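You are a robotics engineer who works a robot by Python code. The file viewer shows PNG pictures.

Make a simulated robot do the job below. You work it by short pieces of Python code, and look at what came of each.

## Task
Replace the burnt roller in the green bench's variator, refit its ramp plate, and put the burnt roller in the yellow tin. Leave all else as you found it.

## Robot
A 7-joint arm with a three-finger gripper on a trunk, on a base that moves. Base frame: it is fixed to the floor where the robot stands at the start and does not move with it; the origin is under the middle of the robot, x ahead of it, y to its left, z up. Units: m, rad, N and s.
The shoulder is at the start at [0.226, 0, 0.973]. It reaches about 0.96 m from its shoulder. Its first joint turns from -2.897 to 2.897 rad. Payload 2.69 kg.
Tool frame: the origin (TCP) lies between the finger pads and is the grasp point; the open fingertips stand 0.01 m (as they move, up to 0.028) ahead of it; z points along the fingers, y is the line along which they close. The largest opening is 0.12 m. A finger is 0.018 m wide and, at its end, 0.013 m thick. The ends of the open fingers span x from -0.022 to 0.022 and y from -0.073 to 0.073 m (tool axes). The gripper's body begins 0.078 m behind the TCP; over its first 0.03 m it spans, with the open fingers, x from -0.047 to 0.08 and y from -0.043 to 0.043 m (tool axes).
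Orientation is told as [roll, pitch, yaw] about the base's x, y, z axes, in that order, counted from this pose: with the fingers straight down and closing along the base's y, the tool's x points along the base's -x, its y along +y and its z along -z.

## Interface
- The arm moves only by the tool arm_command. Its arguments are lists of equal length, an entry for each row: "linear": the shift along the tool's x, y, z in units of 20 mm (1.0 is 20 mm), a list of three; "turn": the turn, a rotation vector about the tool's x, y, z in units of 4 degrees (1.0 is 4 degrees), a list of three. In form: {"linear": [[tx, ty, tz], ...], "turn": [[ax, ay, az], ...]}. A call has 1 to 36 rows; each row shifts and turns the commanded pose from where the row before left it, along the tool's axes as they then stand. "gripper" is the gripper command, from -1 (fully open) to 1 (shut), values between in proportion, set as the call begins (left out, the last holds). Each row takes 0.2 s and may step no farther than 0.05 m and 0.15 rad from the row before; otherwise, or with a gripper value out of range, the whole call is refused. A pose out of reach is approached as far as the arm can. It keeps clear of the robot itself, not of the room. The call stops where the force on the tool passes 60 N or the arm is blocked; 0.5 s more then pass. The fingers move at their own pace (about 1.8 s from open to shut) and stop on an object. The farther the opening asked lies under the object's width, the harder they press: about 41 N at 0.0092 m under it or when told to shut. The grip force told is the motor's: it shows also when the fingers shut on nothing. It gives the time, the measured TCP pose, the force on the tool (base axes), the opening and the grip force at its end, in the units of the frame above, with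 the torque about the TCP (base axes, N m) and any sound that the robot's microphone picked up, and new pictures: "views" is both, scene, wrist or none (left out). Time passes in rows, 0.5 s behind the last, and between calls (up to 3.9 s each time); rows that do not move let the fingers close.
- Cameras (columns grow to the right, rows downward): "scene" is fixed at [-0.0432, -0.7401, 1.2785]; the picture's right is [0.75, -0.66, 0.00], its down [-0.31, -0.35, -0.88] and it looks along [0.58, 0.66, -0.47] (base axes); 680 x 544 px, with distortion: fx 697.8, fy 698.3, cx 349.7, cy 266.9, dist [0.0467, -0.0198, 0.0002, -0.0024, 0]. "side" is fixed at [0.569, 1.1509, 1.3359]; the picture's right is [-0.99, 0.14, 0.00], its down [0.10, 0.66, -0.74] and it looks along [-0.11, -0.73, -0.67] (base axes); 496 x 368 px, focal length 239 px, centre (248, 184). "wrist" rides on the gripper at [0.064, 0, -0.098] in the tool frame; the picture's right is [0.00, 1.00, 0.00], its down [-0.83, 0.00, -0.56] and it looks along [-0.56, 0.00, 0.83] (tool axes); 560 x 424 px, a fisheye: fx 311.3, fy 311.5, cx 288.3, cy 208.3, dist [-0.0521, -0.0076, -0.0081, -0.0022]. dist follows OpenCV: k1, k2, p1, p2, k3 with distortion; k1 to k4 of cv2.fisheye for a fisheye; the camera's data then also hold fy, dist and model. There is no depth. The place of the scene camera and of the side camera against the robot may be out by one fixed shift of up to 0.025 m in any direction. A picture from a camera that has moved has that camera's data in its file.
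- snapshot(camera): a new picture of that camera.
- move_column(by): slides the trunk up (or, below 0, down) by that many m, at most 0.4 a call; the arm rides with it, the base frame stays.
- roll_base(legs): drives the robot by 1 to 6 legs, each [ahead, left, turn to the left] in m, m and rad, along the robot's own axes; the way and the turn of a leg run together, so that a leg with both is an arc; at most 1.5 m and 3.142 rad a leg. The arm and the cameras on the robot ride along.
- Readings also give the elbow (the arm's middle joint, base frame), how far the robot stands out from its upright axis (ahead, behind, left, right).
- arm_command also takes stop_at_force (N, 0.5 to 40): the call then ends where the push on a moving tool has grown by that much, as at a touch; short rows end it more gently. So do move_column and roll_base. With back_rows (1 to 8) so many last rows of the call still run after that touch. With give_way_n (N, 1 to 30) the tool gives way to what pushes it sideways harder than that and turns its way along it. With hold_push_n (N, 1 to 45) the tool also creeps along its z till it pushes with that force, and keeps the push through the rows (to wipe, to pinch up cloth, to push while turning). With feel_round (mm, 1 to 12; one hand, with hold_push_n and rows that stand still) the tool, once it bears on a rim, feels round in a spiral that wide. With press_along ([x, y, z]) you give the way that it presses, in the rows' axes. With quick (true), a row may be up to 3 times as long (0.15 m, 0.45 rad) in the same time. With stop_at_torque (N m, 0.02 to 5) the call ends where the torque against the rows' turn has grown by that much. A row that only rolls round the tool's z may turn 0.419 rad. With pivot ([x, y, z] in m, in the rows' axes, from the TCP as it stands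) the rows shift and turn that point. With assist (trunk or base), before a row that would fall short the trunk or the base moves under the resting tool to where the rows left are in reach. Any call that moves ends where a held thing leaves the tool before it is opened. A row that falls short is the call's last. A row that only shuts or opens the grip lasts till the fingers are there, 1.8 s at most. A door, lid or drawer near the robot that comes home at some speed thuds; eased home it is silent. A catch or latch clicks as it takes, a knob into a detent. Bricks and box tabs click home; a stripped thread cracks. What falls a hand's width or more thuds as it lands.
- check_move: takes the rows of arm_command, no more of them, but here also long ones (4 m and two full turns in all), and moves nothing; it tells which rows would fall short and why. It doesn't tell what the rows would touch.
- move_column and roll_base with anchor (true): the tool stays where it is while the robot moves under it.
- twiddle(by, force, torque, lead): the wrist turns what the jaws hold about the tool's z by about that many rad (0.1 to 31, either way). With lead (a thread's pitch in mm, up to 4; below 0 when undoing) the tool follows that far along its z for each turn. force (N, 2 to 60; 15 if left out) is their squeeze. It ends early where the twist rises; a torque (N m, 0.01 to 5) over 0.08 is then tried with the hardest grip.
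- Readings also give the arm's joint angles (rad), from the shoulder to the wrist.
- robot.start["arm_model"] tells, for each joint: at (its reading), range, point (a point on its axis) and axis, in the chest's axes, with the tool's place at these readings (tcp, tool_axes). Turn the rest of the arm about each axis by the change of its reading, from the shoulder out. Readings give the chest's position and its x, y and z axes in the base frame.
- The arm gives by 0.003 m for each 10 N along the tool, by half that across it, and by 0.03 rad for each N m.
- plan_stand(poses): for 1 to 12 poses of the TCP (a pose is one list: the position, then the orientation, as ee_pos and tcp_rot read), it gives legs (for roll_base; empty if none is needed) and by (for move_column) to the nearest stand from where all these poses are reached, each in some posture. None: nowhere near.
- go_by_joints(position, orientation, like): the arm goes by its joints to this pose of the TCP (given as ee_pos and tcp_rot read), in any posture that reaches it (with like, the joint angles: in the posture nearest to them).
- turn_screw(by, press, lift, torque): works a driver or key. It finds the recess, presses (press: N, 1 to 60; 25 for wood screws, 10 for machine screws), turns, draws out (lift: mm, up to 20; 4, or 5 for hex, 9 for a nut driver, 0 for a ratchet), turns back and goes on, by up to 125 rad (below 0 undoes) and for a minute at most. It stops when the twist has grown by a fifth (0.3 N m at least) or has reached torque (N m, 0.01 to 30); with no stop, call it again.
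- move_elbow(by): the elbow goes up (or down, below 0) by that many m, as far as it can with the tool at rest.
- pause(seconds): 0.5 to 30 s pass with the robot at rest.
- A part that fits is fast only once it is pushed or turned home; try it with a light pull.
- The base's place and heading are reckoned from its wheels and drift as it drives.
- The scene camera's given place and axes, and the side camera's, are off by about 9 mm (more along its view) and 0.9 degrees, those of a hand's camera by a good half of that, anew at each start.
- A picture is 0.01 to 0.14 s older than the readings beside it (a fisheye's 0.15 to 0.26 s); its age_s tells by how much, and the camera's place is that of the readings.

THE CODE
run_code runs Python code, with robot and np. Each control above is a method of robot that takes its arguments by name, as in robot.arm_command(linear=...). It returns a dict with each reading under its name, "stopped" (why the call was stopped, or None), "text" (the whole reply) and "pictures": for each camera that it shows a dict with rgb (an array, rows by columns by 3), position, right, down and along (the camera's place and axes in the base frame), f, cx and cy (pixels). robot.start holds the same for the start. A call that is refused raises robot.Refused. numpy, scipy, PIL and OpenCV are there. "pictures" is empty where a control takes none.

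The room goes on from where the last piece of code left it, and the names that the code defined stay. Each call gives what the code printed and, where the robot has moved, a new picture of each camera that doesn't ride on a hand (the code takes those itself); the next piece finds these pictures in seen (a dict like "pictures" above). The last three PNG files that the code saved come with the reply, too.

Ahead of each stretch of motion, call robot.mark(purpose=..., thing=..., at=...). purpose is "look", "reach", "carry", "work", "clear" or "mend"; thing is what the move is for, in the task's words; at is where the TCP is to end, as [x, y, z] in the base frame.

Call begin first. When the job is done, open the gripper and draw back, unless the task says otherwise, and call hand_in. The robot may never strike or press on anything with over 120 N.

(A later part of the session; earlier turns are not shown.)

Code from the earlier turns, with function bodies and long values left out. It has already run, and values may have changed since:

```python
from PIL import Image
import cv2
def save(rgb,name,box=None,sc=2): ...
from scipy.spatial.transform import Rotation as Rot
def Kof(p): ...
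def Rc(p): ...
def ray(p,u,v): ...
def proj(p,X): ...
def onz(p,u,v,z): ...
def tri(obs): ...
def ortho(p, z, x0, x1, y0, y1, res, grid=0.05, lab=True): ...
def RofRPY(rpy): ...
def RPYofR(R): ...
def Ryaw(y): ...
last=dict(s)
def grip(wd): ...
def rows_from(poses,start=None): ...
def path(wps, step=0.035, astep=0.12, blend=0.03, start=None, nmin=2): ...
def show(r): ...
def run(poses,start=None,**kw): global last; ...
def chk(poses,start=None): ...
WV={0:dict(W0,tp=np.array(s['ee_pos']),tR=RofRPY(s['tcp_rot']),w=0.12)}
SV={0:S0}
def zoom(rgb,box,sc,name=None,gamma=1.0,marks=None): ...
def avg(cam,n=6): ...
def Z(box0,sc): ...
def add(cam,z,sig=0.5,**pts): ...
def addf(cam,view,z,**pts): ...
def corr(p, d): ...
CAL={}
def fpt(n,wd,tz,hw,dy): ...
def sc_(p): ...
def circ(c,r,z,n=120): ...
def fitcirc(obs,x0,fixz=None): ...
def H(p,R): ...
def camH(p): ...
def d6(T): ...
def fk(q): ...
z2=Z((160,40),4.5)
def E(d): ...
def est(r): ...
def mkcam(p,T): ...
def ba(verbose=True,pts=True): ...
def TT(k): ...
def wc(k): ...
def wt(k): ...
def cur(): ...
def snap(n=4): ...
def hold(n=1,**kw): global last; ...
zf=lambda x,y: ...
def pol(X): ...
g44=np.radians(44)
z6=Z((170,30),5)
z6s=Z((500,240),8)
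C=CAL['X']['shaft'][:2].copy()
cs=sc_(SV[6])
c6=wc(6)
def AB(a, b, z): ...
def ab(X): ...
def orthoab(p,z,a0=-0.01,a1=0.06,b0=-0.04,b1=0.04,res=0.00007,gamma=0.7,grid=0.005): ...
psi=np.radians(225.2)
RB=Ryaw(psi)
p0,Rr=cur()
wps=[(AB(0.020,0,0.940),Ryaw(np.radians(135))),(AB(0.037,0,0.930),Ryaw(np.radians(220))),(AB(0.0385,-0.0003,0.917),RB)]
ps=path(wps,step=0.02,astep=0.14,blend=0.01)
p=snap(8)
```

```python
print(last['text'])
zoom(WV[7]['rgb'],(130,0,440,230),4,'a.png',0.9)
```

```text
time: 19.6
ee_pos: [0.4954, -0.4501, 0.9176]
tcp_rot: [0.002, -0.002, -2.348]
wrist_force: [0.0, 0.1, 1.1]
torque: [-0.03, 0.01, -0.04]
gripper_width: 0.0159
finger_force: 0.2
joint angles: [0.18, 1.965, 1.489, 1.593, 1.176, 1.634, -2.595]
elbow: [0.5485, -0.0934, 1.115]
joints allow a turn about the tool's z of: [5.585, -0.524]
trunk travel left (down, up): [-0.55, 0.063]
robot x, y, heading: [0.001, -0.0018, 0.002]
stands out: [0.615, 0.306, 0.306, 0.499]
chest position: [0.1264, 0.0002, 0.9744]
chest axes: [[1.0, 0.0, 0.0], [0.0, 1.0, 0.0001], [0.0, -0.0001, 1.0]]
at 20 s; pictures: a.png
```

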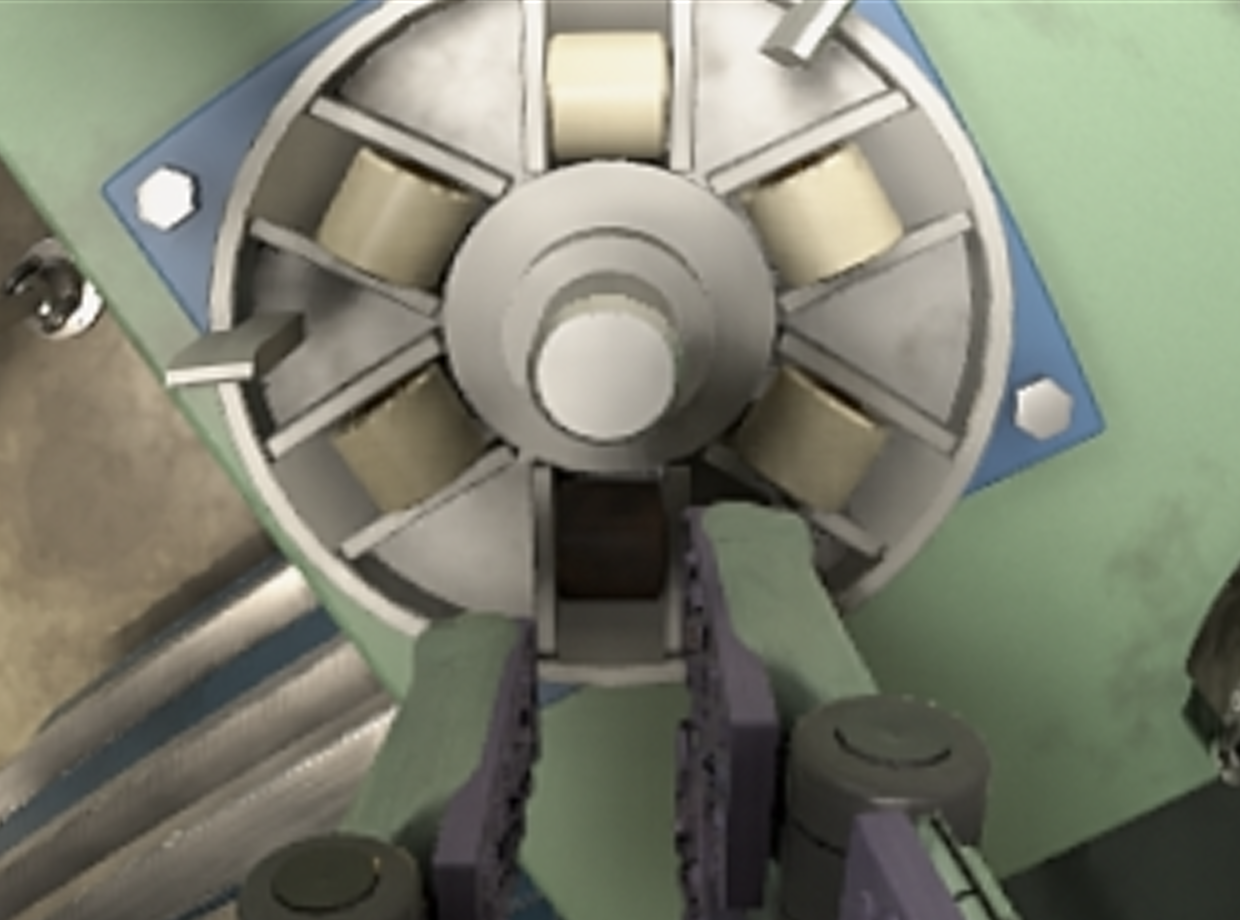

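```python
z7=Z((130,0),4); z7b=Z((200,60),5.5)
add(7,z7,bFL=(166,198),cFL=(103,189),bBR=(1044,408),shaft=(606,374),g2o=(168,378),g2i=(251,372),wA=(547,652),wB=(675,652),wC=(347,553),wD=(274,450),wE=(880,554),wF=(955,445),wG=(968,219))
add(6,z6,wA=(629,165),wB=(477,168),wC=(856,294),wD=(921,419),wE=(257,306),wF=(196,431),wG=(222,651))
addf(7,7,z7b,A1=(560,370),C1=(346,523),B1=(552,662))
ba(pts=['shaft','g1i','g1o','g2i','g2o','wA','wB','wC','wD','wE','wF','wG','roller'])
C=CAL['X']['shaft'][:2].copy()
for n in['g1i','g1o','g2i','g2o','wA','wB','wC','wD','wE','wF','wG']: print(n,ab(CAL['X'][n])*1000)
T=TT(7); print('tcp',ab(T[:3,3])*1000,'tip',ab((T@[0,0,0.0285,1])[:3])*1000,np.degrees(RPYofR(T[:3,:3])))
c7=wc(7); zw=np.mean([CAL['X'][n][2] for n in['wA','wB','wC','wD','wE','wF','wG']]); print('zw',zw)
Image.fromarray(orthoab(c7,zw)).save('a.png')
Image.fromarray(orthoab(c7,(T@[0,0,0.0225,1])[2])).save('b.png')
```

```text
res 1 bBR [ 1.5485 -0.1178]
  res S g1i [1.177  0.0802]
  res 5 wn [0.1923 1.754 ]
  fres S 1 A2 [-1.7118  0.1851]
  fres S 1 B2 [-1.3826  0.014 ]
  fres 2 2 B2 [-0.679   1.8045]
  fres 3 3 A1 [ 1.2608 -0.4223]
cost 84.19210479779439 399
W [ 0.0018 -0.002  -0.002  -0.0118  0.0069 -0.0019] +- [0.0002 0.0006 0.0009 0.002  0.0015 0.0013]
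S [-0.0018  0.0193 -0.0085  0.0088 -0.0096  0.0095] +- [0.0014 0.0022 0.0017 0.0025 0.0016 0.0021]
D [-0.0002 -0.0006 -0.0008 -0.0165  0.0092  0.0085] +- [0.0071 0.0104 0.011  0.0066 0.007  0.0092]
hw 0.0087 +- 0.0001
dy 0.0005 +- 0.0001
tz {0: (0.12, 0.0101), 1: (0.0702, 0.0257), 2: (0.0441, 0.0289), 3: (0.0287, 0.0288), 5: (0.0188, 0.0308), 6: (0.0188, 0.0287), 7: (0.0159, 0.0282)}
view 0 [ 0.     -0.     -0.      0.0007 -0.0009  0.0003]
view 1 [ 0.0004  0.0013  0.0003 -0.0011  0.0069 -0.0021]
view 2 [ 0.0001 -0.0006 -0.0003  0.0007 -0.0002  0.0001]
view 3 [ 0.0001 -0.0004  0.0006  0.0003 -0.     -0.0006]
view 4 [ 0.0001 -0.0004  0.0002  0.0005  0.     -0.0004]
view 5 [-0.0002  0.0002 -0.0008 -0.0031 -0.0018  0.0006]
view 6 [-0.0005 -0.0001 -0.0002  0.0005 -0.0007  0.0003]
view 7 [0.0001 0.0001 0.0002 0.0002 0.0003 0.0016]
shaft [ 0.5222 -0.4239  0.8929] [0.0003 0.0002 0.0011]
roller [0.6735 0.2696 0.832 ] [0.0029 0.0043 0.0027]
g1i [ 0.512  -0.4625  0.8819] [0.0004 0.0004 0.0013]
g2i [ 0.4939 -0.3961  0.8827] [0.0003 0.0003 0.0012]
g2o [ 0.4868 -0.3889  0.8824] [0.0003 0.0003 0.0012]
g1o [ 0.5096 -0.4728  0.882 ] [0.0004 0.0004 0.0013]
wA [ 0.484  -0.4502  0.8636] [0.0003 0.0003 0.0013]
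wB [ 0.4962 -0.4623  0.8635] [0.0003 0.0004 0.0013]
wC [ 0.4761 -0.4209  0.8638] [0.0004 0.0003 0.0013]
wD [ 0.4809 -0.4042  0.8646] [0.0004 0.0003 0.0013]
wE [ 0.5257 -0.4703  0.8637] [0.0003 0.0004 0.0013]
wF [ 0.5431 -0.4657  0.8627] [0.0004 0.0004 0.0014]
wG [ 0.5645 -0.4439  0.8619] [0.0005 0.0004 0.0014]
g1i [ 34.5407  19.9682 881.8618]
g1o [ 43.522   25.5646 882.0153]
g2i [  0.1469 -39.7015 882.659 ]
g2o [  0.1217 -49.8003 882.3781]
wA [ 45.5144  -8.608  863.6201]
wB [ 45.5572   8.5836 863.4609]
wC [ 30.3061 -34.8172 863.8331]
wD [ 15.0933 -43.2334 864.5773]
wE [ 30.3859  35.1863 863.6846]
wF [ 14.8413  44.2798 862.6563]
wG [-15.6491  44.0743 861.9188]
tcp [ 37.9514  -0.0584 916.4609] tip [ 38.0037   0.0297 887.9611] [   0.177    -0.1055 -134.671 ]
zw 0.8633930236938261
at 20 s; pictures: a.png, b.png
```

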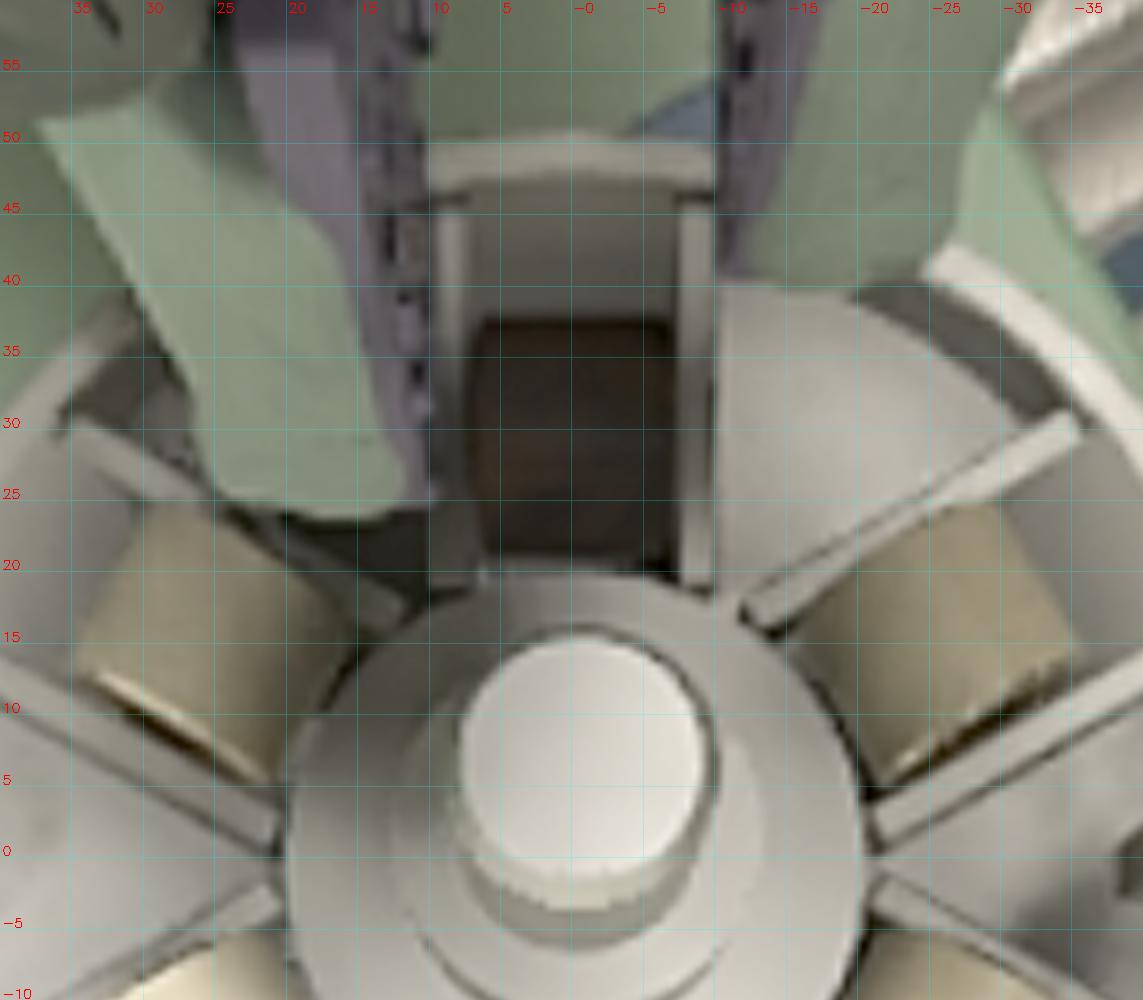

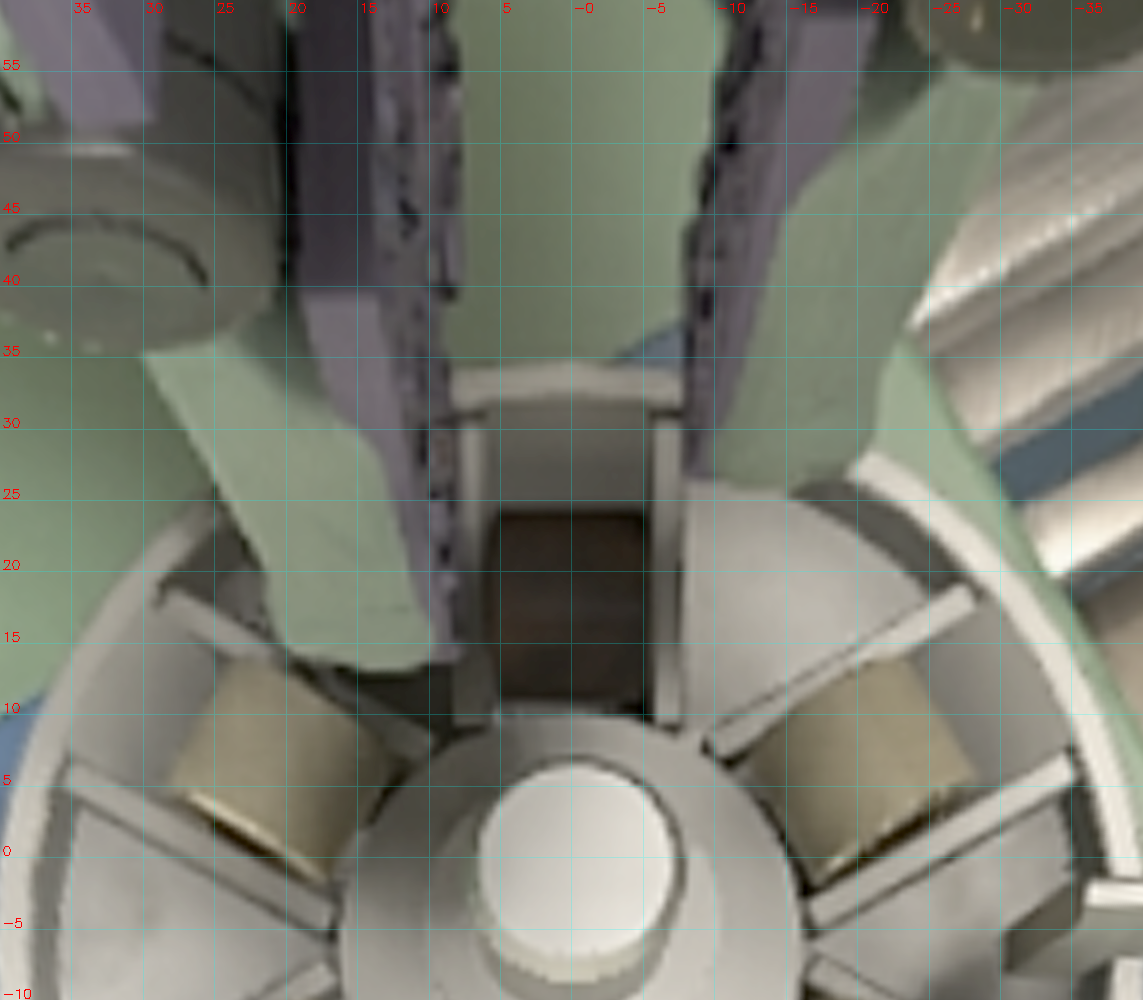

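```python
def stv(k): T=TT(k); return (T[:3,3].copy(),T[:3,:3].copy())
TZ=0.0285
st=stv(7)
ps=path([(AB(0.0383,-0.0005,0.884+TZ),RB),(AB(0.0385,-0.0005,0.877+TZ),RB),(AB(0.0394,-0.0005,0.872+TZ),RB),(AB(0.0394,-0.0005,0.8658+TZ),RB)],step=0.002,blend=0.001,start=st)
r=run(ps,start=st,stop_at_force=4)
p=snap(8); zoom(p['rgb'],(130,0,440,260),4,'a.png',0.7); zoom(SV[8]['rgb'],(500,250,630,380),8,'b.png',0.6)
print(ab(cur()[0])*1000)
```

```text
pos [0.4949, -0.4503, 0.9104] rot [0.004, -0.002, -2.348] F [0.1, 0.1, 1.6] T [-0.01, -0.02, 0.0] w 0.0159 ff 0.1 stop stopped in row 7: the force on the tool changed by as much as was asked; the commanded pose now lies on the row's line, as far along as the tool got
 q [0.18, 1.958, 1.496, 1.602, 1.183, 1.623, -2.599] elbow [0.5452, -0.0925, 1.1138] chest [0.1264, 0.0003, 0.9744]
{"joints allow a turn about the tool's z of": [5.585, -0.524], 'stopped in row 7': "the force on the tool changed by as much as was asked; the commanded pose now lies on the row's line, as far along as the tool got"}
view 8 [ 0.4946 -0.4513  0.9102] [ 0.0045 -0.0029 -2.3497]
[ 38.9173  -0.2824 910.1649]
at 21 s; pictures: scene, side, a.png, b.png
```

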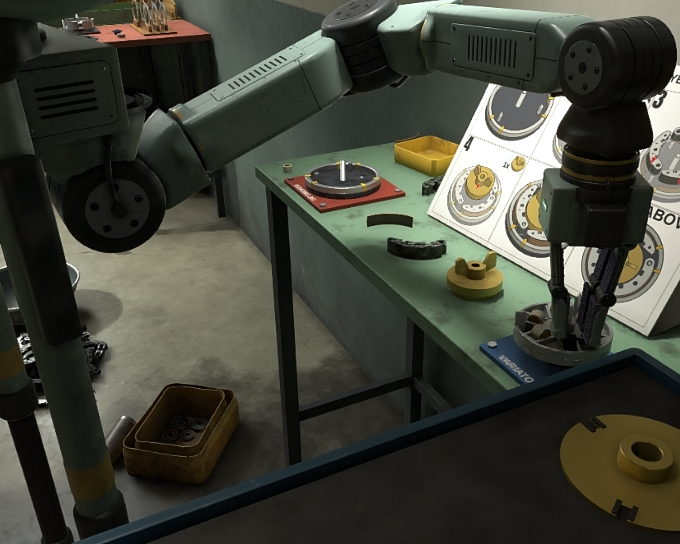

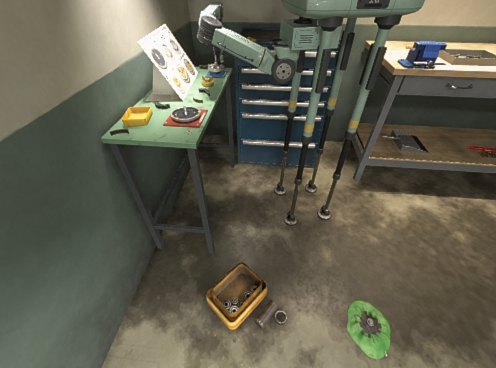

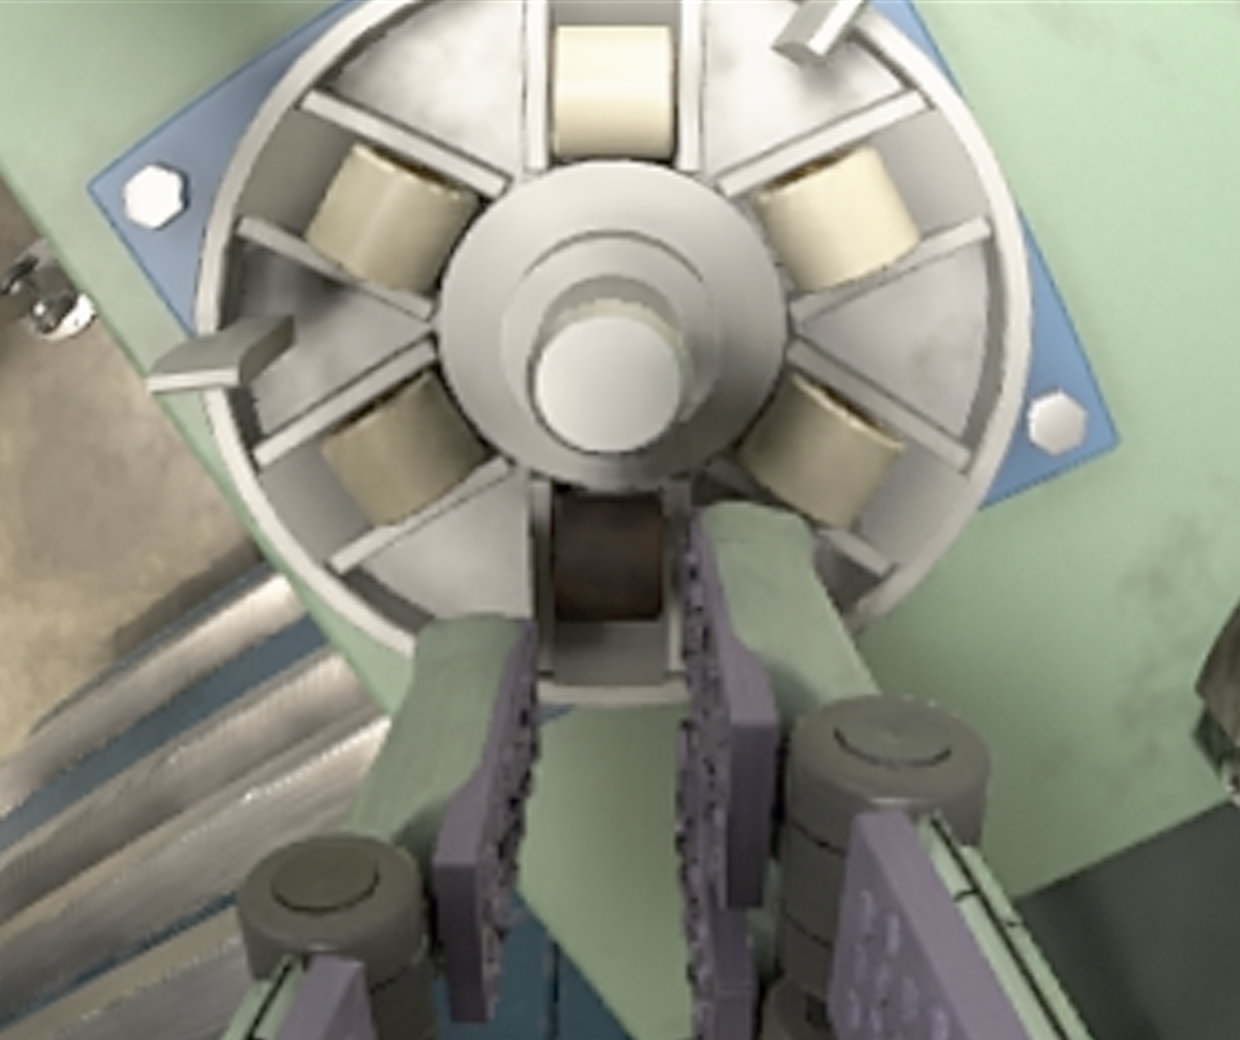

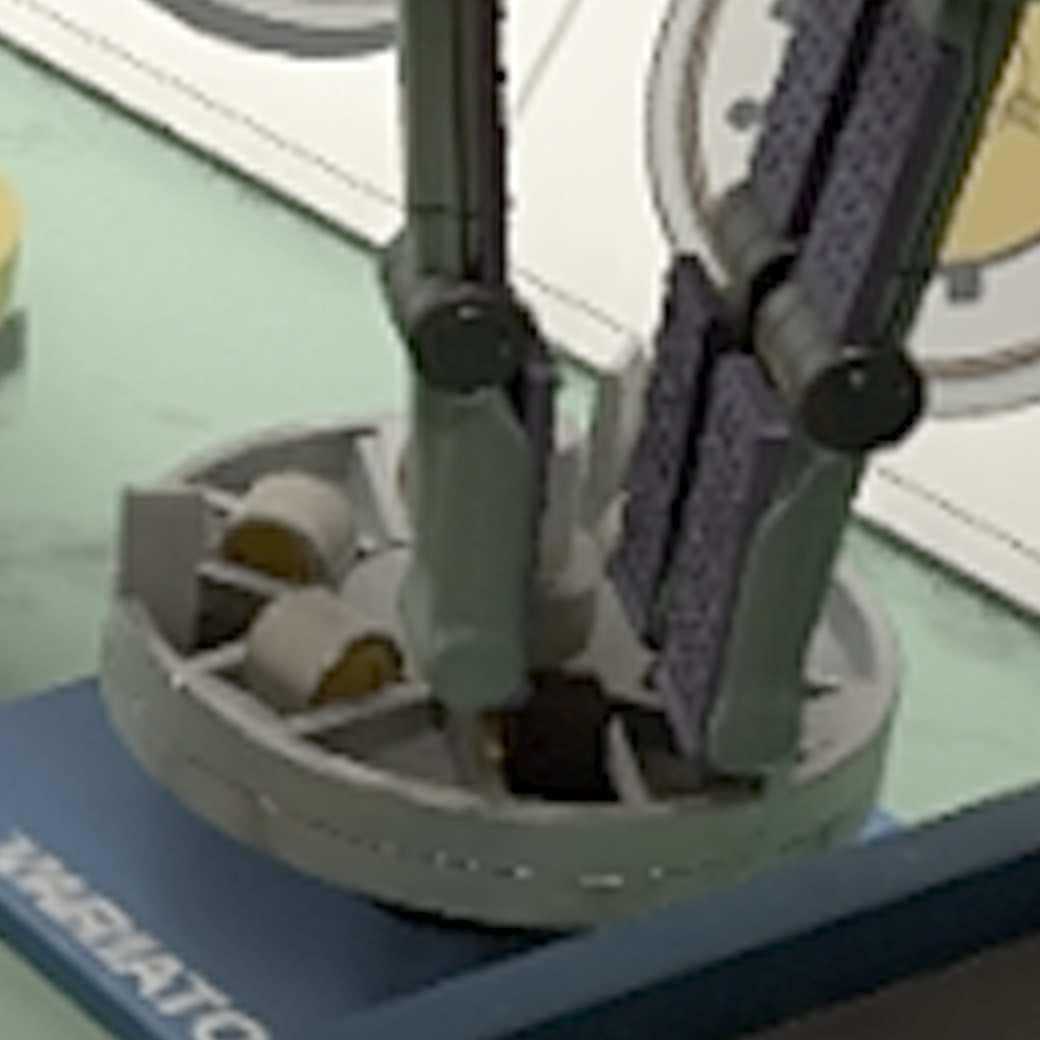

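```python
add(8,z7,bFL=(155,196),cFL=(89,187),bBR=(1057,422),shaft=(609,385),g2o=(151,382),g2i=(239,378),wA=(544,675),wB=(677,677),wC=(335,568),wD=(259,461),wE=(890,572),wF=(969,462),wG=(987,224))
ba(verbose=False); C=CAL['X']['shaft'][:2].copy(); print(CAL['X']['shaft'])
for n in['g1i','g1o','g2i','g2o','wA','wB','wC','wD','wE','wF','wG']: print(n,ab(CAL['X'][n])*1000)
T=TT(8); print('tip',ab((T@[0,0,0.028,1])[:3])*1000,np.degrees(RPYofR(T[:3,:3])))
def model(zw,zr,za,rr=0.0292):
    P=[]
    t=np.linspace(0,2*np.pi,200)
    for r_ in(0.047,0.05): P.append(AB(r_*np.cos(t),r_*np.sin(t),zr))
    P.append(AB(0.012*np.cos(t[::4]),0.012*np.sin(t[::4]),0.874))
    for k in range(6):
        c,s_=np.cos(k*np.pi/3),np.sin(k*np.pi/3); f=lambda a,b,z:AB(a*c-b*s_,a*s_+b*c,z)
        u=np.linspace(0,np.pi,14)
        for sg in(-1,1):
            P.append(f(rr+0.008*np.cos(u),sg*0.0065+0*u,za+0.008*np.sin(u))); P.append(f(np.array([rr]),np.array([sg*0.0065]),za))
            a=np.linspace(0.019,0.0455,12); P.append(f(a,sg*0.0086+0*a,zw))
    return np.vstack(P)
P=model(0.8635,0.8645,0.8648)
zoom(SV[5]['rgb'],(505,285,620,375),10,'a.png',0.7,proj(sc_(SV[5]),P))
zoom(WV[6]['rgb'],(195,45,375,200),6,'b.png',0.7,proj(wc(6),P))
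zoom(WV[8]['rgb'],(170,0,400,190),5,'c.png',0.7,proj(wc(8),P))
```

```text
[ 0.5221 -0.424   0.893 ]
g1i [ 34.504   20.0032 881.9167]
g1o [ 43.4888  25.5986 882.0713]
g2i [  0.095  -39.5754 882.5757]
g2o [ -0.0626 -49.7965 882.1714]
wA [ 45.5831  -8.6377 864.4593]
wB [ 45.6654   8.5335 864.5454]
wC [ 30.302  -34.9022 864.1063]
wD [ 15.09   -43.2889 864.8132]
wE [ 30.4916  35.1823 864.298 ]
wF [ 15.0922  44.1444 863.6169]
wG [-15.4224  44.0616 862.5174]
tip [ 38.5877  -0.1278 881.9036] [   0.2274   -0.1222 -134.5481]
at 21 s; pictures: a.png, b.png, c.png
```

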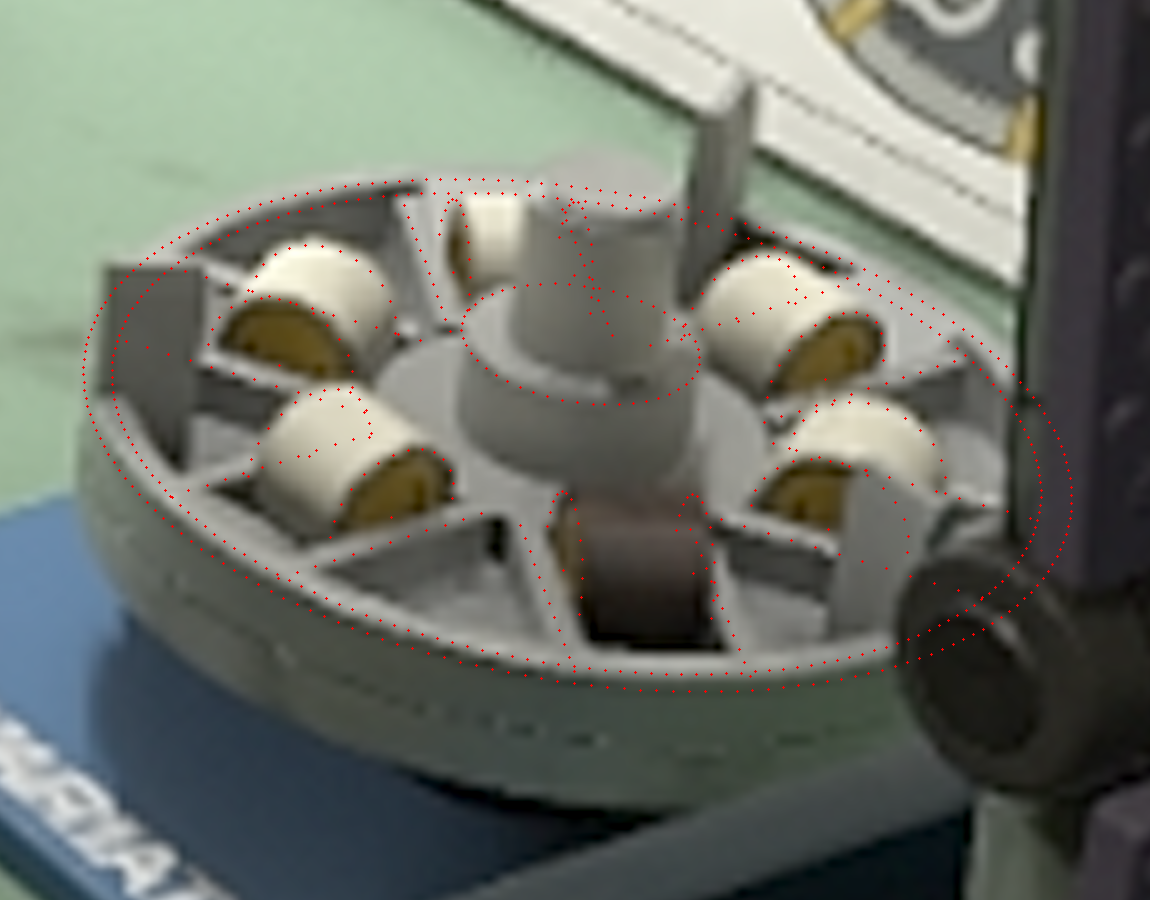

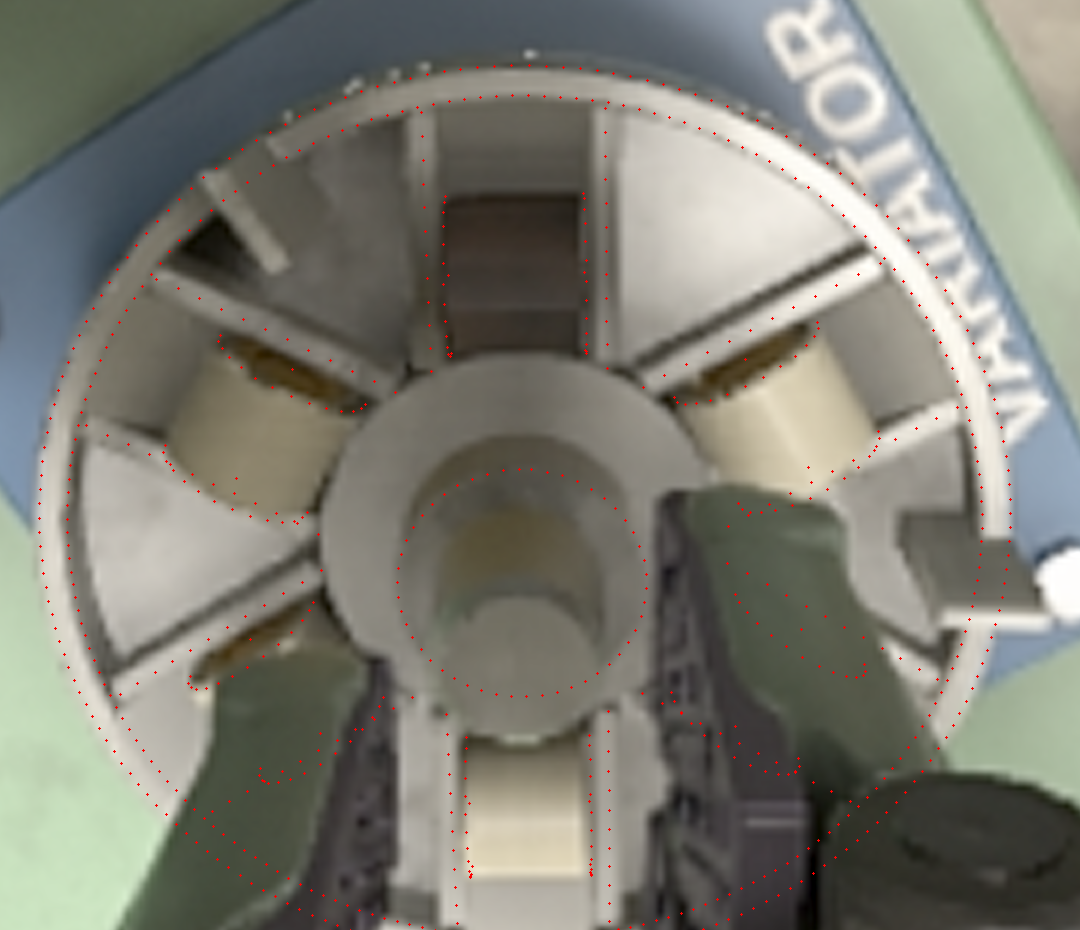

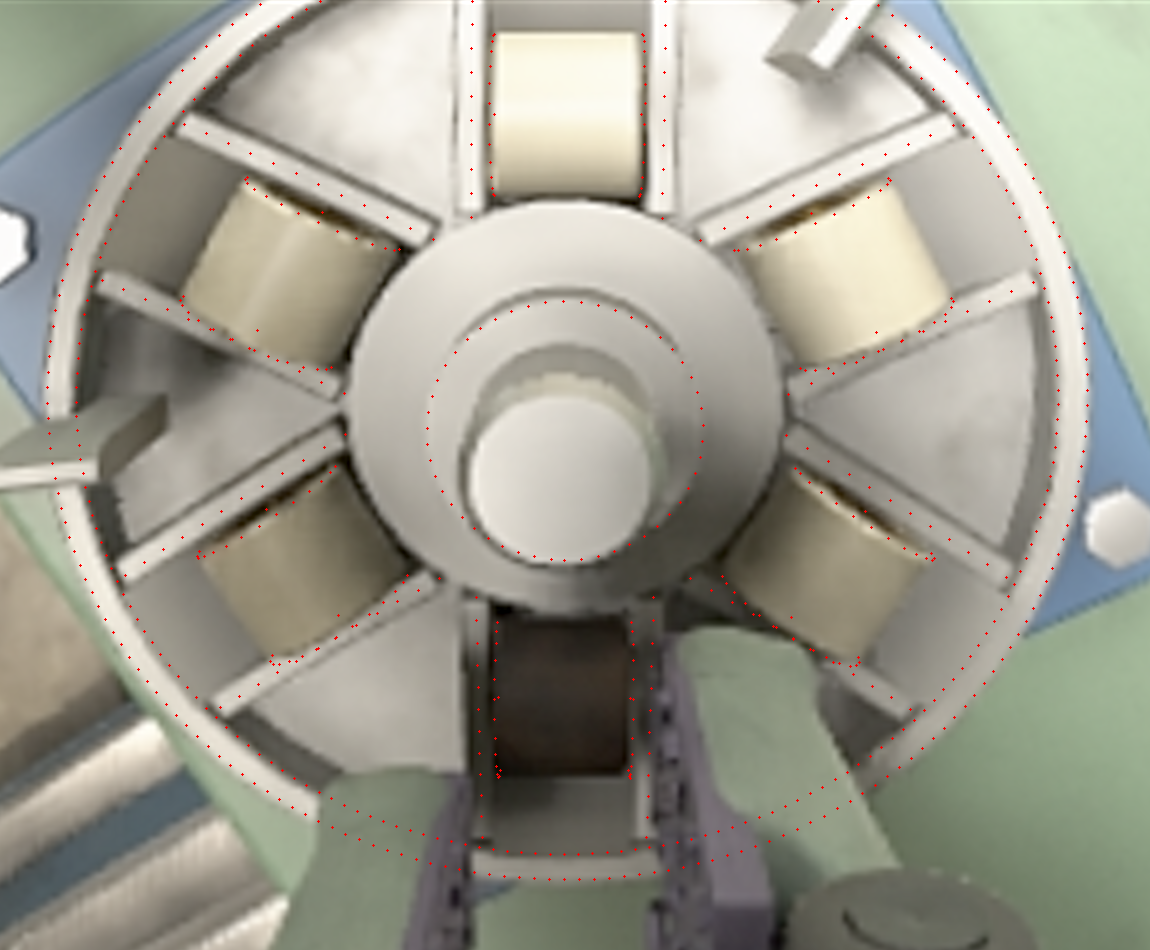

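```python
from scipy.optimize import minimize
# mm, channel frame, z=0 at the roller axes
def rollerpts(k,rr=29.0):
    c,s_=np.cos(k*np.pi/3),np.sin(k*np.pi/3); u=np.linspace(-0.2,np.pi+0.2,90); P=[]
    for b in np.linspace(-6.5,6.5,14): P.append(np.stack([rr+8*np.cos(u),b+0*u,8*np.sin(u)],1))
    for r_ in(2,4,6,7):
        for b in(-6.5,6.5): P.append(np.stack([rr+r_*np.cos(u[::3]),b+0*u[::3],r_*np.sin(u[::3])],1))
    P=np.vstack(P); return P@np.array([[c,s_,0],[-s_,c,0],[0,0,1]])
t=np.radians(np.linspace(-50,50,300))
OB={'rim':np.vstack([np.stack([r_*np.cos(t),r_*np.sin(t),0.8+0*t],1) for r_ in(47,48.5,50)]),
    'nb':np.vstack([rollerpts(1),rollerpts(-1)]),'burnt':rollerpts(0)}
c,s_=np.cos(np.pi/6),np.sin(np.pi/6)
OB['guide']=np.array([[r_,b,z] for r_ in np.arange(39.7,50,0.4) for b in(-1.2,0,1.2) for z in np.linspace(-2,17,20)])@np.array([[c,s_,0],[-s_,c,0],[0,0,1]])
t=np.radians(np.linspace(-90,90,60))
OB['hub']=np.vstack([np.stack([r_*np.cos(t),r_*np.sin(t),z+0*t],1) for r_,z in[(20.5,0.8),(12,9.5),(8,28),(8,18)]])
OB['wall']=np.array([[a,b,-1] for a in np.arange(19,46,0.5) for b in(-9.6,-7.6,7.6,9.6)])
def Rch(x,flip):
    base=np.diag([-1.,1,-1]) if not flip else np.diag([1.,-1,-1])
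    return Rot.from_euler('yxz',x[3:6],degrees=True).as_matrix()@base
def clear(x,wd,flip=False,thick=13,obs=OB):
    R=Rch(x,flip); out={}
    for n,P in obs.items():
        Q=(P-x[:3])@R; m=1e9
        for cx,sg in((13,1),(-13,1),(0,-1)):
            d=np.abs(Q-[cx,sg*(wd/2+thick/2),-25])-[9,thick/2,25]
            m=min(m,(np.linalg.norm(np.maximum(d,0),axis=1)+np.minimum(d.max(1),0)).min())
        out[n]=round(float(m),3)
    return out
gx,gz=np.meshgrid(np.arange(-9,9.01,0.1),np.arange(-10,0,0.05))
def qual(x,flip=False):
    R=Rch(x,flip); c=(np.array([29,0,0])-x[:3])@R
    xs=np.clip(abs(c[0]),5,8); return np.sqrt(max(64-(xs-abs(c[0]))**2,0))-c[2]   # depth of the pinch where both pads lie
rng=np.random.default_rng(0)
import time; t0=time.time()
def search(flip,mar,lim,wd=16,n=12):
    out=[]
    for i in range(n):
        x0=np.array([rng.uniform(32,43),0,5,rng.uniform(0,18),rng.uniform(-lim,lim),rng.uniform(-lim,lim)])
        def con(x):
            R=Rch(x,flip); o=[]
            for nme,P in OB.items():
                Q=(P-x[:3])@R
                for cx,sg in((13,1),(-13,1),(0,-1)):
                    d=np.abs(Q-[cx,sg*(wd/2+6.5),-25])-[9,6.5,25]; o.append((np.linalg.norm(np.maximum(d,0),axis=1)+np.minimum(d.max(1),0)).min()-mar)
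            return np.array(o)
        o=minimize(lambda x:-qual(x,flip),x0,method='SLSQP',constraints=[dict(type='ineq',fun=con)],bounds=[(20,44),(-5,5),(-3,12),(-10,40),(-lim,lim),(-min(lim,8),min(lim,8))],options=dict(maxiter=30,eps=0.02))
        if con(o.x).min()>-0.1: out.append((round(qual(o.x,flip),2),np.round(o.x,1)))
    out.sort(key=lambda a:-a[0]); return out
for flip in(False,True):
    for lim in(7,13):
        print(flip,lim); [print('  ',a) for a in search(flip,0.4,lim,n=8)[:5]]
        print(time.time()-t0)
```

```text
False 7
   (np.float64(3.18), array([35.5, -0.4,  4.3,  4.3,  7. ,  1.9]))
   (np.float64(3.18), array([37.3, -0.1,  4.2,  3.9,  7. ,  3.3]))
   (np.float64(3.14), array([34.5, -0.8,  4.4,  4.6,  7. , -1.8]))
   (np.float64(3.02), array([35.9, -1.1,  4.4,  4.7,  6.8, -5.4]))
   (np.float64(0.45), array([36.8, -2.7,  7.3,  0.1,  7. , -3.6]))
4.097487926483154
False 13
   (np.float64(5.47), array([34.1, -0.5,  2.1,  5.7, 13. , -8. ]))
   (np.float64(5.46), array([33.6, -0.3,  2.2,  5.8, 13. , -8. ]))
   (np.float64(5.45), array([34.5, -0.2,  2.2,  5.6, 13. , -8. ]))
   (np.float64(5.45), array([34.5, -0.1,  2.2,  5.6, 13. , -8. ]))
   (np.float64(5.43), array([33.1, -0.4,  2.2,  5.9, 13. , -8. ]))
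7.596359491348267
True 7
   (np.float64(0.25), array([38.3, -3. ,  5.1, 16.6,  3.6, -7. ]))
   (np.float64(0.25), array([36.9, -2.8,  5.5, 16.6,  3.8, -6.2]))
   (np.float64(0.25), array([35.7, -2.7,  5.9, 16.6,  3.6, -7. ]))
   (np.float64(0.25), array([37.1, -2.8,  5.5, 16.6,  3.6, -7. ]))
   (np.float64(0.16), array([38.9, -2.7,  5. , 16.3,  5.5, -0.6]))
10.474783658981323
True 13
   (np.float64(2.34), array([44. , -2. ,  1.2,  0.2, -0.1, -7.5]))
   (np.float64(0.26), array([36.2, -2.8,  5.7, 16.6,  3.4, -8. ]))
   (np.float64(0.26), array([37.4, -2.9,  5.4, 16.6,  3.5, -7.6]))
   (np.float64(0.16), array([36.2, -3.4,  5.8, 16.6,  4.5, -3.9]))
   (np.float64(0.16), array([36.4, -2.4,  5.8, 16.2,  5.8,  0.5]))
13.653592348098755
at 21 s; pictures: none, as the robot has not moved
```

```python
def rot60(P,k):
    c,s_=np.cos(k*np.pi/3),np.sin(k*np.pi/3); return P@np.array([[c,s_,0],[-s_,c,0],[0,0,1]])
Wl=np.array([[a,b,-1] for a in np.arange(19,46,0.5) for b in(-9.6,-7.6,7.6,9.6)])
OB['wall']=np.vstack([rot60(Wl,k) for k in(-1,0,1)])
def depth(x,sg):
    R=Rch(x,False); c=(np.array([29,sg*6.5,0])-x[:3])@R
    xs=np.clip(c[0],5.5,7.5); return np.sqrt(max(64-(xs-c[0])**2,0))*abs(R[1,1])-c[2], c[0]
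for roll in(10,12,14,16):
  for yaw in(0,-4):
    best=None
    for i in range(3):
        full=lambda y:np.r_[y,roll,yaw]
        def con(y):
            x=full(y);R=Rch(x,False); o=[]
            for nme,P in OB.items():
                Q=(P-x[:3])@R
                for cx,sg in((13,1),(-13,1),(0,-1)):
                    d=np.abs(Q-[cx,sg*(15.9/2+6.5),-25])-[9,6.5,25]; o.append((np.linalg.norm(np.maximum(d,0),axis=1)+np.minimum(d.max(1),0)).min()-(0.3 if nme in('rim','nb','wall') else 0.8))
            return np.array(o)
        o=minimize(lambda y:-depth(full(y),1)[0]+0.02*(depth(full(y),1)[1]-6.5)**2,[rng.uniform(33,37),0,5,rng.uniform(2,8)],method='SLSQP',constraints=[dict(type='ineq',fun=con)],options=dict(maxiter=40,eps=0.02))
        if con(o.x).min()>-0.1 and (best is None or o.fun<best.fun): best=o
    if best is not None:
        x=full(best.x); print(np.round(x,1),np.round(depth(x,1),1),np.round(depth(x,-1),1),clear(x,15.9))
```

```text
[35.5 -0.   4.7 -0.5 10.   0. ] [2.2 6.6] [4.5 6.6] {'rim': 0.3, 'nb': 0.3, 'burnt': 0.959, 'guide': 0.8, 'hub': 3.318, 'wall': 3.651}
[33.6 -0.1  2.9  6.5 10.  -4. ] [3.3 4.6] [5.5 4. ] {'rim': 0.3, 'nb': 0.3, 'burnt': 0.8, 'guide': 0.8, 'hub': 3.108, 'wall': 1.29}
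[36.   0.4  5.  -3.8 12.   0. ] [2.1 7.4] [4.8 7.2] {'rim': 0.3, 'nb': 0.3, 'burnt': 0.807, 'guide': 0.796, 'hub': 3.66, 'wall': 3.204}
[33.6  0.1  2.5  5.9 12.  -4. ] [3.6 4.6] [6.3 4. ] {'rim': 0.3, 'nb': 0.36, 'burnt': 0.8, 'guide': 0.8, 'hub': 3.016, 'wall': 0.572}
[35.5  0.3  5.3 -7.4 14.   0. ] [2.  7.3] [5.1 6.9] {'rim': 0.3, 'nb': 0.3, 'burnt': 0.8, 'guide': 0.8, 'hub': 2.918, 'wall': 2.568}
[33.5  0.1  3.   7.4 14.  -4. ] [2.7 4.3] [5.9 3.8] {'rim': 0.3, 'nb': 1.926, 'burnt': 0.8, 'guide': 0.8, 'hub': 2.87, 'wall': 0.507}
[ 9.7875e+07 -2.1273e+08  6.6840e+07 -1.4150e+02  1.6000e+01  0.0000e+00] [ 1.5710e+08 -1.9748e+03] [ 1.5710e+08 -1.9771e+03] {'rim': 243519147.483, 'nb': 243519157.767, 'burnt': 243519172.852, 'guide': 243519191.786, 'hub': 243519174.147, 'wall': 243519149.936}
[33.3  0.1  3.4  8.5 16.  -4. ] [1.9 4. ] [5.5 3.6] {'rim': 0.3, 'nb': 3.304, 'burnt': 0.8, 'guide': 0.842, 'hub': 2.68, 'wall': 0.383}
at 21 s; pictures: none, as the robot has not moved
```

```python
for x in([33.6,0,2.75,6.2,11,-4],[34.3,-0.1,2.7,6.0,11,-4],[35,-0.2,2.7,6.0,11,-4],[34.3,-0.2,2.7,5.2,11.5,-4.5],[34.8,-0.2,2.9,4.5,11,-4]):
    x=np.array(x,float); print(x,np.round(depth(x,1),1),np.round(depth(x,-1),1))
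    for back in(0,4,8,12,16,20):
        y=x.copy(); y[:3]-=back*Rch(x,False)[:,2]; print('   ',back,clear(y,15.9))
```

```text
[33.6   0.    2.75  6.2  11.   -4.  ] [3.4 4.6] [5.8 4. ]
    0 {'rim': 0.328, 'nb': 0.391, 'burnt': 0.825, 'guide': 0.793, 'hub': 3.065, 'wall': 0.853}
    4 {'rim': 0.919, 'nb': 3.44, 'burnt': 1.008, 'guide': 1.603, 'hub': 3.188, 'wall': 4.625}
    8 {'rim': 4.835, 'nb': 3.44, 'burnt': 3.047, 'guide': 2.453, 'hub': 5.723, 'wall': 8.491}
    12 {'rim': 8.713, 'nb': 5.02, 'burnt': 6.427, 'guide': 3.251, 'hub': 6.925, 'wall': 12.354}
    16 {'rim': 12.621, 'nb': 8.393, 'burnt': 10.261, 'guide': 6.39, 'hub': 7.067, 'wall': 16.218}
    20 {'rim': 16.52, 'nb': 12.153, 'burnt': 14.187, 'guide': 10.107, 'hub': 7.067, 'wall': 20.082}
[34.3 -0.1  2.7  6.  11.  -4. ] [3.4 5.3] [5.9 4.7]
    0 {'rim': -0.201, 'nb': 0.371, 'burnt': 0.749, 'guide': 1.181, 'hub': 3.581, 'wall': 0.998}
    4 {'rim': 0.934, 'nb': 3.975, 'burnt': 0.97, 'guide': 1.968, 'hub': 3.676, 'wall': 4.635}
    8 {'rim': 4.8, 'nb': 3.975, 'burnt': 3.104, 'guide': 2.058, 'hub': 5.931, 'wall': 8.483}
    12 {'rim': 8.702, 'nb': 5.401, 'burnt': 6.467, 'guide': 2.857, 'hub': 7.48, 'wall': 12.347}
    16 {'rim': 12.606, 'nb': 8.626, 'burnt': 10.295, 'guide': 6.142, 'hub': 7.634, 'wall': 16.214}
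    20 {'rim': 16.507, 'nb': 12.315, 'burnt': 14.217, 'guide': 9.964, 'hub': 7.634, 'wall': 20.08}
[35.  -0.2  2.7  6.  11.  -4. ] [3.3 6. ] [5.9 5.4]
    0 {'rim': -0.681, 'nb': 0.455, 'burnt': 0.693, 'guide': 1.357, 'hub': 4.136, 'wall': 1.032}
    4 {'rim': 0.955, 'nb': 4.455, 'burnt': 0.985, 'guide': 1.468, 'hub': 4.208, 'wall': 4.782}
    8 {'rim': 4.803, 'nb': 4.531, 'burnt': 3.197, 'guide': 1.502, 'hub': 6.282, 'wall': 8.558}
    12 {'rim': 8.707, 'nb': 5.893, 'burnt': 6.563, 'guide': 2.407, 'hub': 8.075, 'wall': 12.414}
    16 {'rim': 12.601, 'nb': 8.987, 'burnt': 10.388, 'guide': 6.002, 'hub': 8.281, 'wall': 16.282}
    20 {'rim': 16.531, 'nb': 12.597, 'burnt': 14.307, 'guide': 9.912, 'hub': 8.281, 'wall': 20.147}
[34.3 -0.2  2.7  5.2 11.5 -4.5] [3.4 5.4] [6.  4.7]
    0 {'rim': -0.111, 'nb': 0.332, 'burnt': 0.651, 'guide': 1.472, 'hub': 3.615, 'wall': 0.975}
    4 {'rim': 0.861, 'nb': 3.672, 'burnt': 0.905, 'guide': 1.965, 'hub': 3.651, 'wall': 4.295}
    8 {'rim': 4.757, 'nb': 3.672, 'burnt': 3.115, 'guide': 2.095, 'hub': 5.708, 'wall': 8.149}
    12 {'rim': 8.638, 'nb': 4.914, 'burnt': 6.409, 'guide': 2.997, 'hub': 7.326, 'wall': 12.013}
    16 {'rim': 12.556, 'nb': 8.14, 'burnt': 10.216, 'guide': 6.334, 'hub': 7.326, 'wall': 15.878}
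    20 {'rim': 16.442, 'nb': 11.848, 'burnt': 14.13, 'guide': 10.161, 'hub': 7.326, 'wall': 19.743}
[34.8 -0.2  2.9  4.5 11.  -4. ] [3.3 5.9] [5.8 5.2]
    0 {'rim': -0.503, 'nb': 0.195, 'burnt': 0.72, 'guide': 1.556, 'hub': 3.905, 'wall': 1.448}
    4 {'rim': 1.402, 'nb': 4.181, 'burnt': 1.025, 'guide': 1.708, 'hub': 3.918, 'wall': 4.683}
    8 {'rim': 5.238, 'nb': 4.181, 'burnt': 3.194, 'guide': 1.833, 'hub': 5.803, 'wall': 8.497}
    12 {'rim': 9.174, 'nb': 5.515, 'burnt': 6.587, 'guide': 2.825, 'hub': 7.538, 'wall': 12.374}
    16 {'rim': 13.07, 'nb': 8.664, 'burnt': 10.416, 'guide': 6.26, 'hub': 7.538, 'wall': 16.255}
    20 {'rim': 16.985, 'nb': 12.317, 'burnt': 14.339, 'guide': 10.119, 'hub': 7.538, 'wall': 20.137}
at 21 s; pictures: none, as the robot has not moved
```

```python
ZA=0.865; TZ=0.028
Rz_psi=Rot.from_euler('z',psi).as_matrix()
def pose_x(x,back=0):
    R=Rz_psi@Rch(x,False); tip=AB(x[0]/1000,x[1]/1000,ZA+x[2]/1000); return tip-R[:,2]*(TZ+back/1000),R
def x_pose(p,R):
    t=ab(p+R[:,2]*TZ); t[2]-=ZA; return np.r_[t*1000,Rot.from_matrix(Rz_psi.T@R@np.diag([-1.,1,-1])).as_euler('yxz',degrees=True)]
XG=np.array([34.3,0.1,2.8,6,11,-4])
st=stv(8); print(x_pose(*st),clear(x_pose(*st),15.9))
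ps=path([pose_x(XG,16),pose_x(XG,13)],step=0.004,astep=0.06,blend=0.002,start=st)
for q in ps: print(np.round(x_pose(*q),1),clear(x_pose(*q),15.9))
c_=chk(ps,start=st)
if 'every row' in c_['text']:
    robot.mark(purpose='reach',thing='burnt roller',at=pose_x(XG)[0].tolist())
    r=run(ps,start=st)
    p=snap(8); zoom(p['rgb'],(130,0,440,260),4,'a.png',0.7); zoom(SV[9]['rgb'],(500,250,630,380),8,'b.png',0.6)
    print(x_pose(*cur()),x_pose(*pose_x(XG,13)))
```

```text
[38.5877 -0.1278 16.9036 -0.1222  0.2274  0.2524] {'rim': 16.028, 'nb': 8.989, 'burnt': 9.007, 'guide': -0.026, 'hub': 9.691, 'wall': 17.847}
[38.3 -0.4 17.   0.5  1.3 -0.1] {'rim': 15.657, 'nb': 9.681, 'burnt': 9.078, 'guide': 0.499, 'hub': 9.871, 'wall': 17.723}
[37.6 -1.1 17.3  1.8  3.9 -1. ] {'rim': 14.802, 'nb': 11.129, 'burnt': 9.306, 'guide': 1.845, 'hub': 9.324, 'wall': 17.396}
[36.8 -1.9 17.7  3.4  6.7 -2.1] {'rim': 13.872, 'nb': 10.033, 'burnt': 9.646, 'guide': 3.537, 'hub': 8.645, 'wall': 16.942}
[36.1 -2.7 18.1  5.1  9.6 -3.4] {'rim': 13.061, 'nb': 9.11, 'burnt': 10.066, 'guide': 5.292, 'hub': 8.006, 'wall': 16.505}
[35.6 -2.8 17.   6.  11.  -4. ] {'rim': 11.258, 'nb': 7.43, 'burnt': 8.843, 'guide': 4.834, 'hub': 7.691, 'wall': 14.875}
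[35.5 -2.5 15.5  6.  11.  -4. ] {'rim': 9.781, 'nb': 6.23, 'burnt': 7.397, 'guide': 3.586, 'hub': 7.667, 'wall': 13.425}
6 every row is in reach
pos [0.4906, -0.4442, 0.9088] rot [0.188, 0.102, -2.411] F [0.7, 0.0, 0.6] T [0.02, 0.0, 0.0] w 0.0159 ff 0.0 stop None
 q [0.145, 1.97, 1.459, 1.784, 1.372, 1.597, -2.672] elbow [0.5489, -0.0811, 1.1168] chest [0.1264, 0.0003, 0.9748]
{"joints allow a turn about the tool's z of": [5.585, -0.349]}
view 9 [ 0.4901 -0.4447  0.9078] [ 0.1885  0.1028 -2.4106]
[34.7758 -2.6822 15.4049  5.9933 10.7425 -4.4365] [35.4835 -2.4557 15.4912  6.     11.     -4.    ]
at 23 s; pictures: scene, side, a.png, b.png
```

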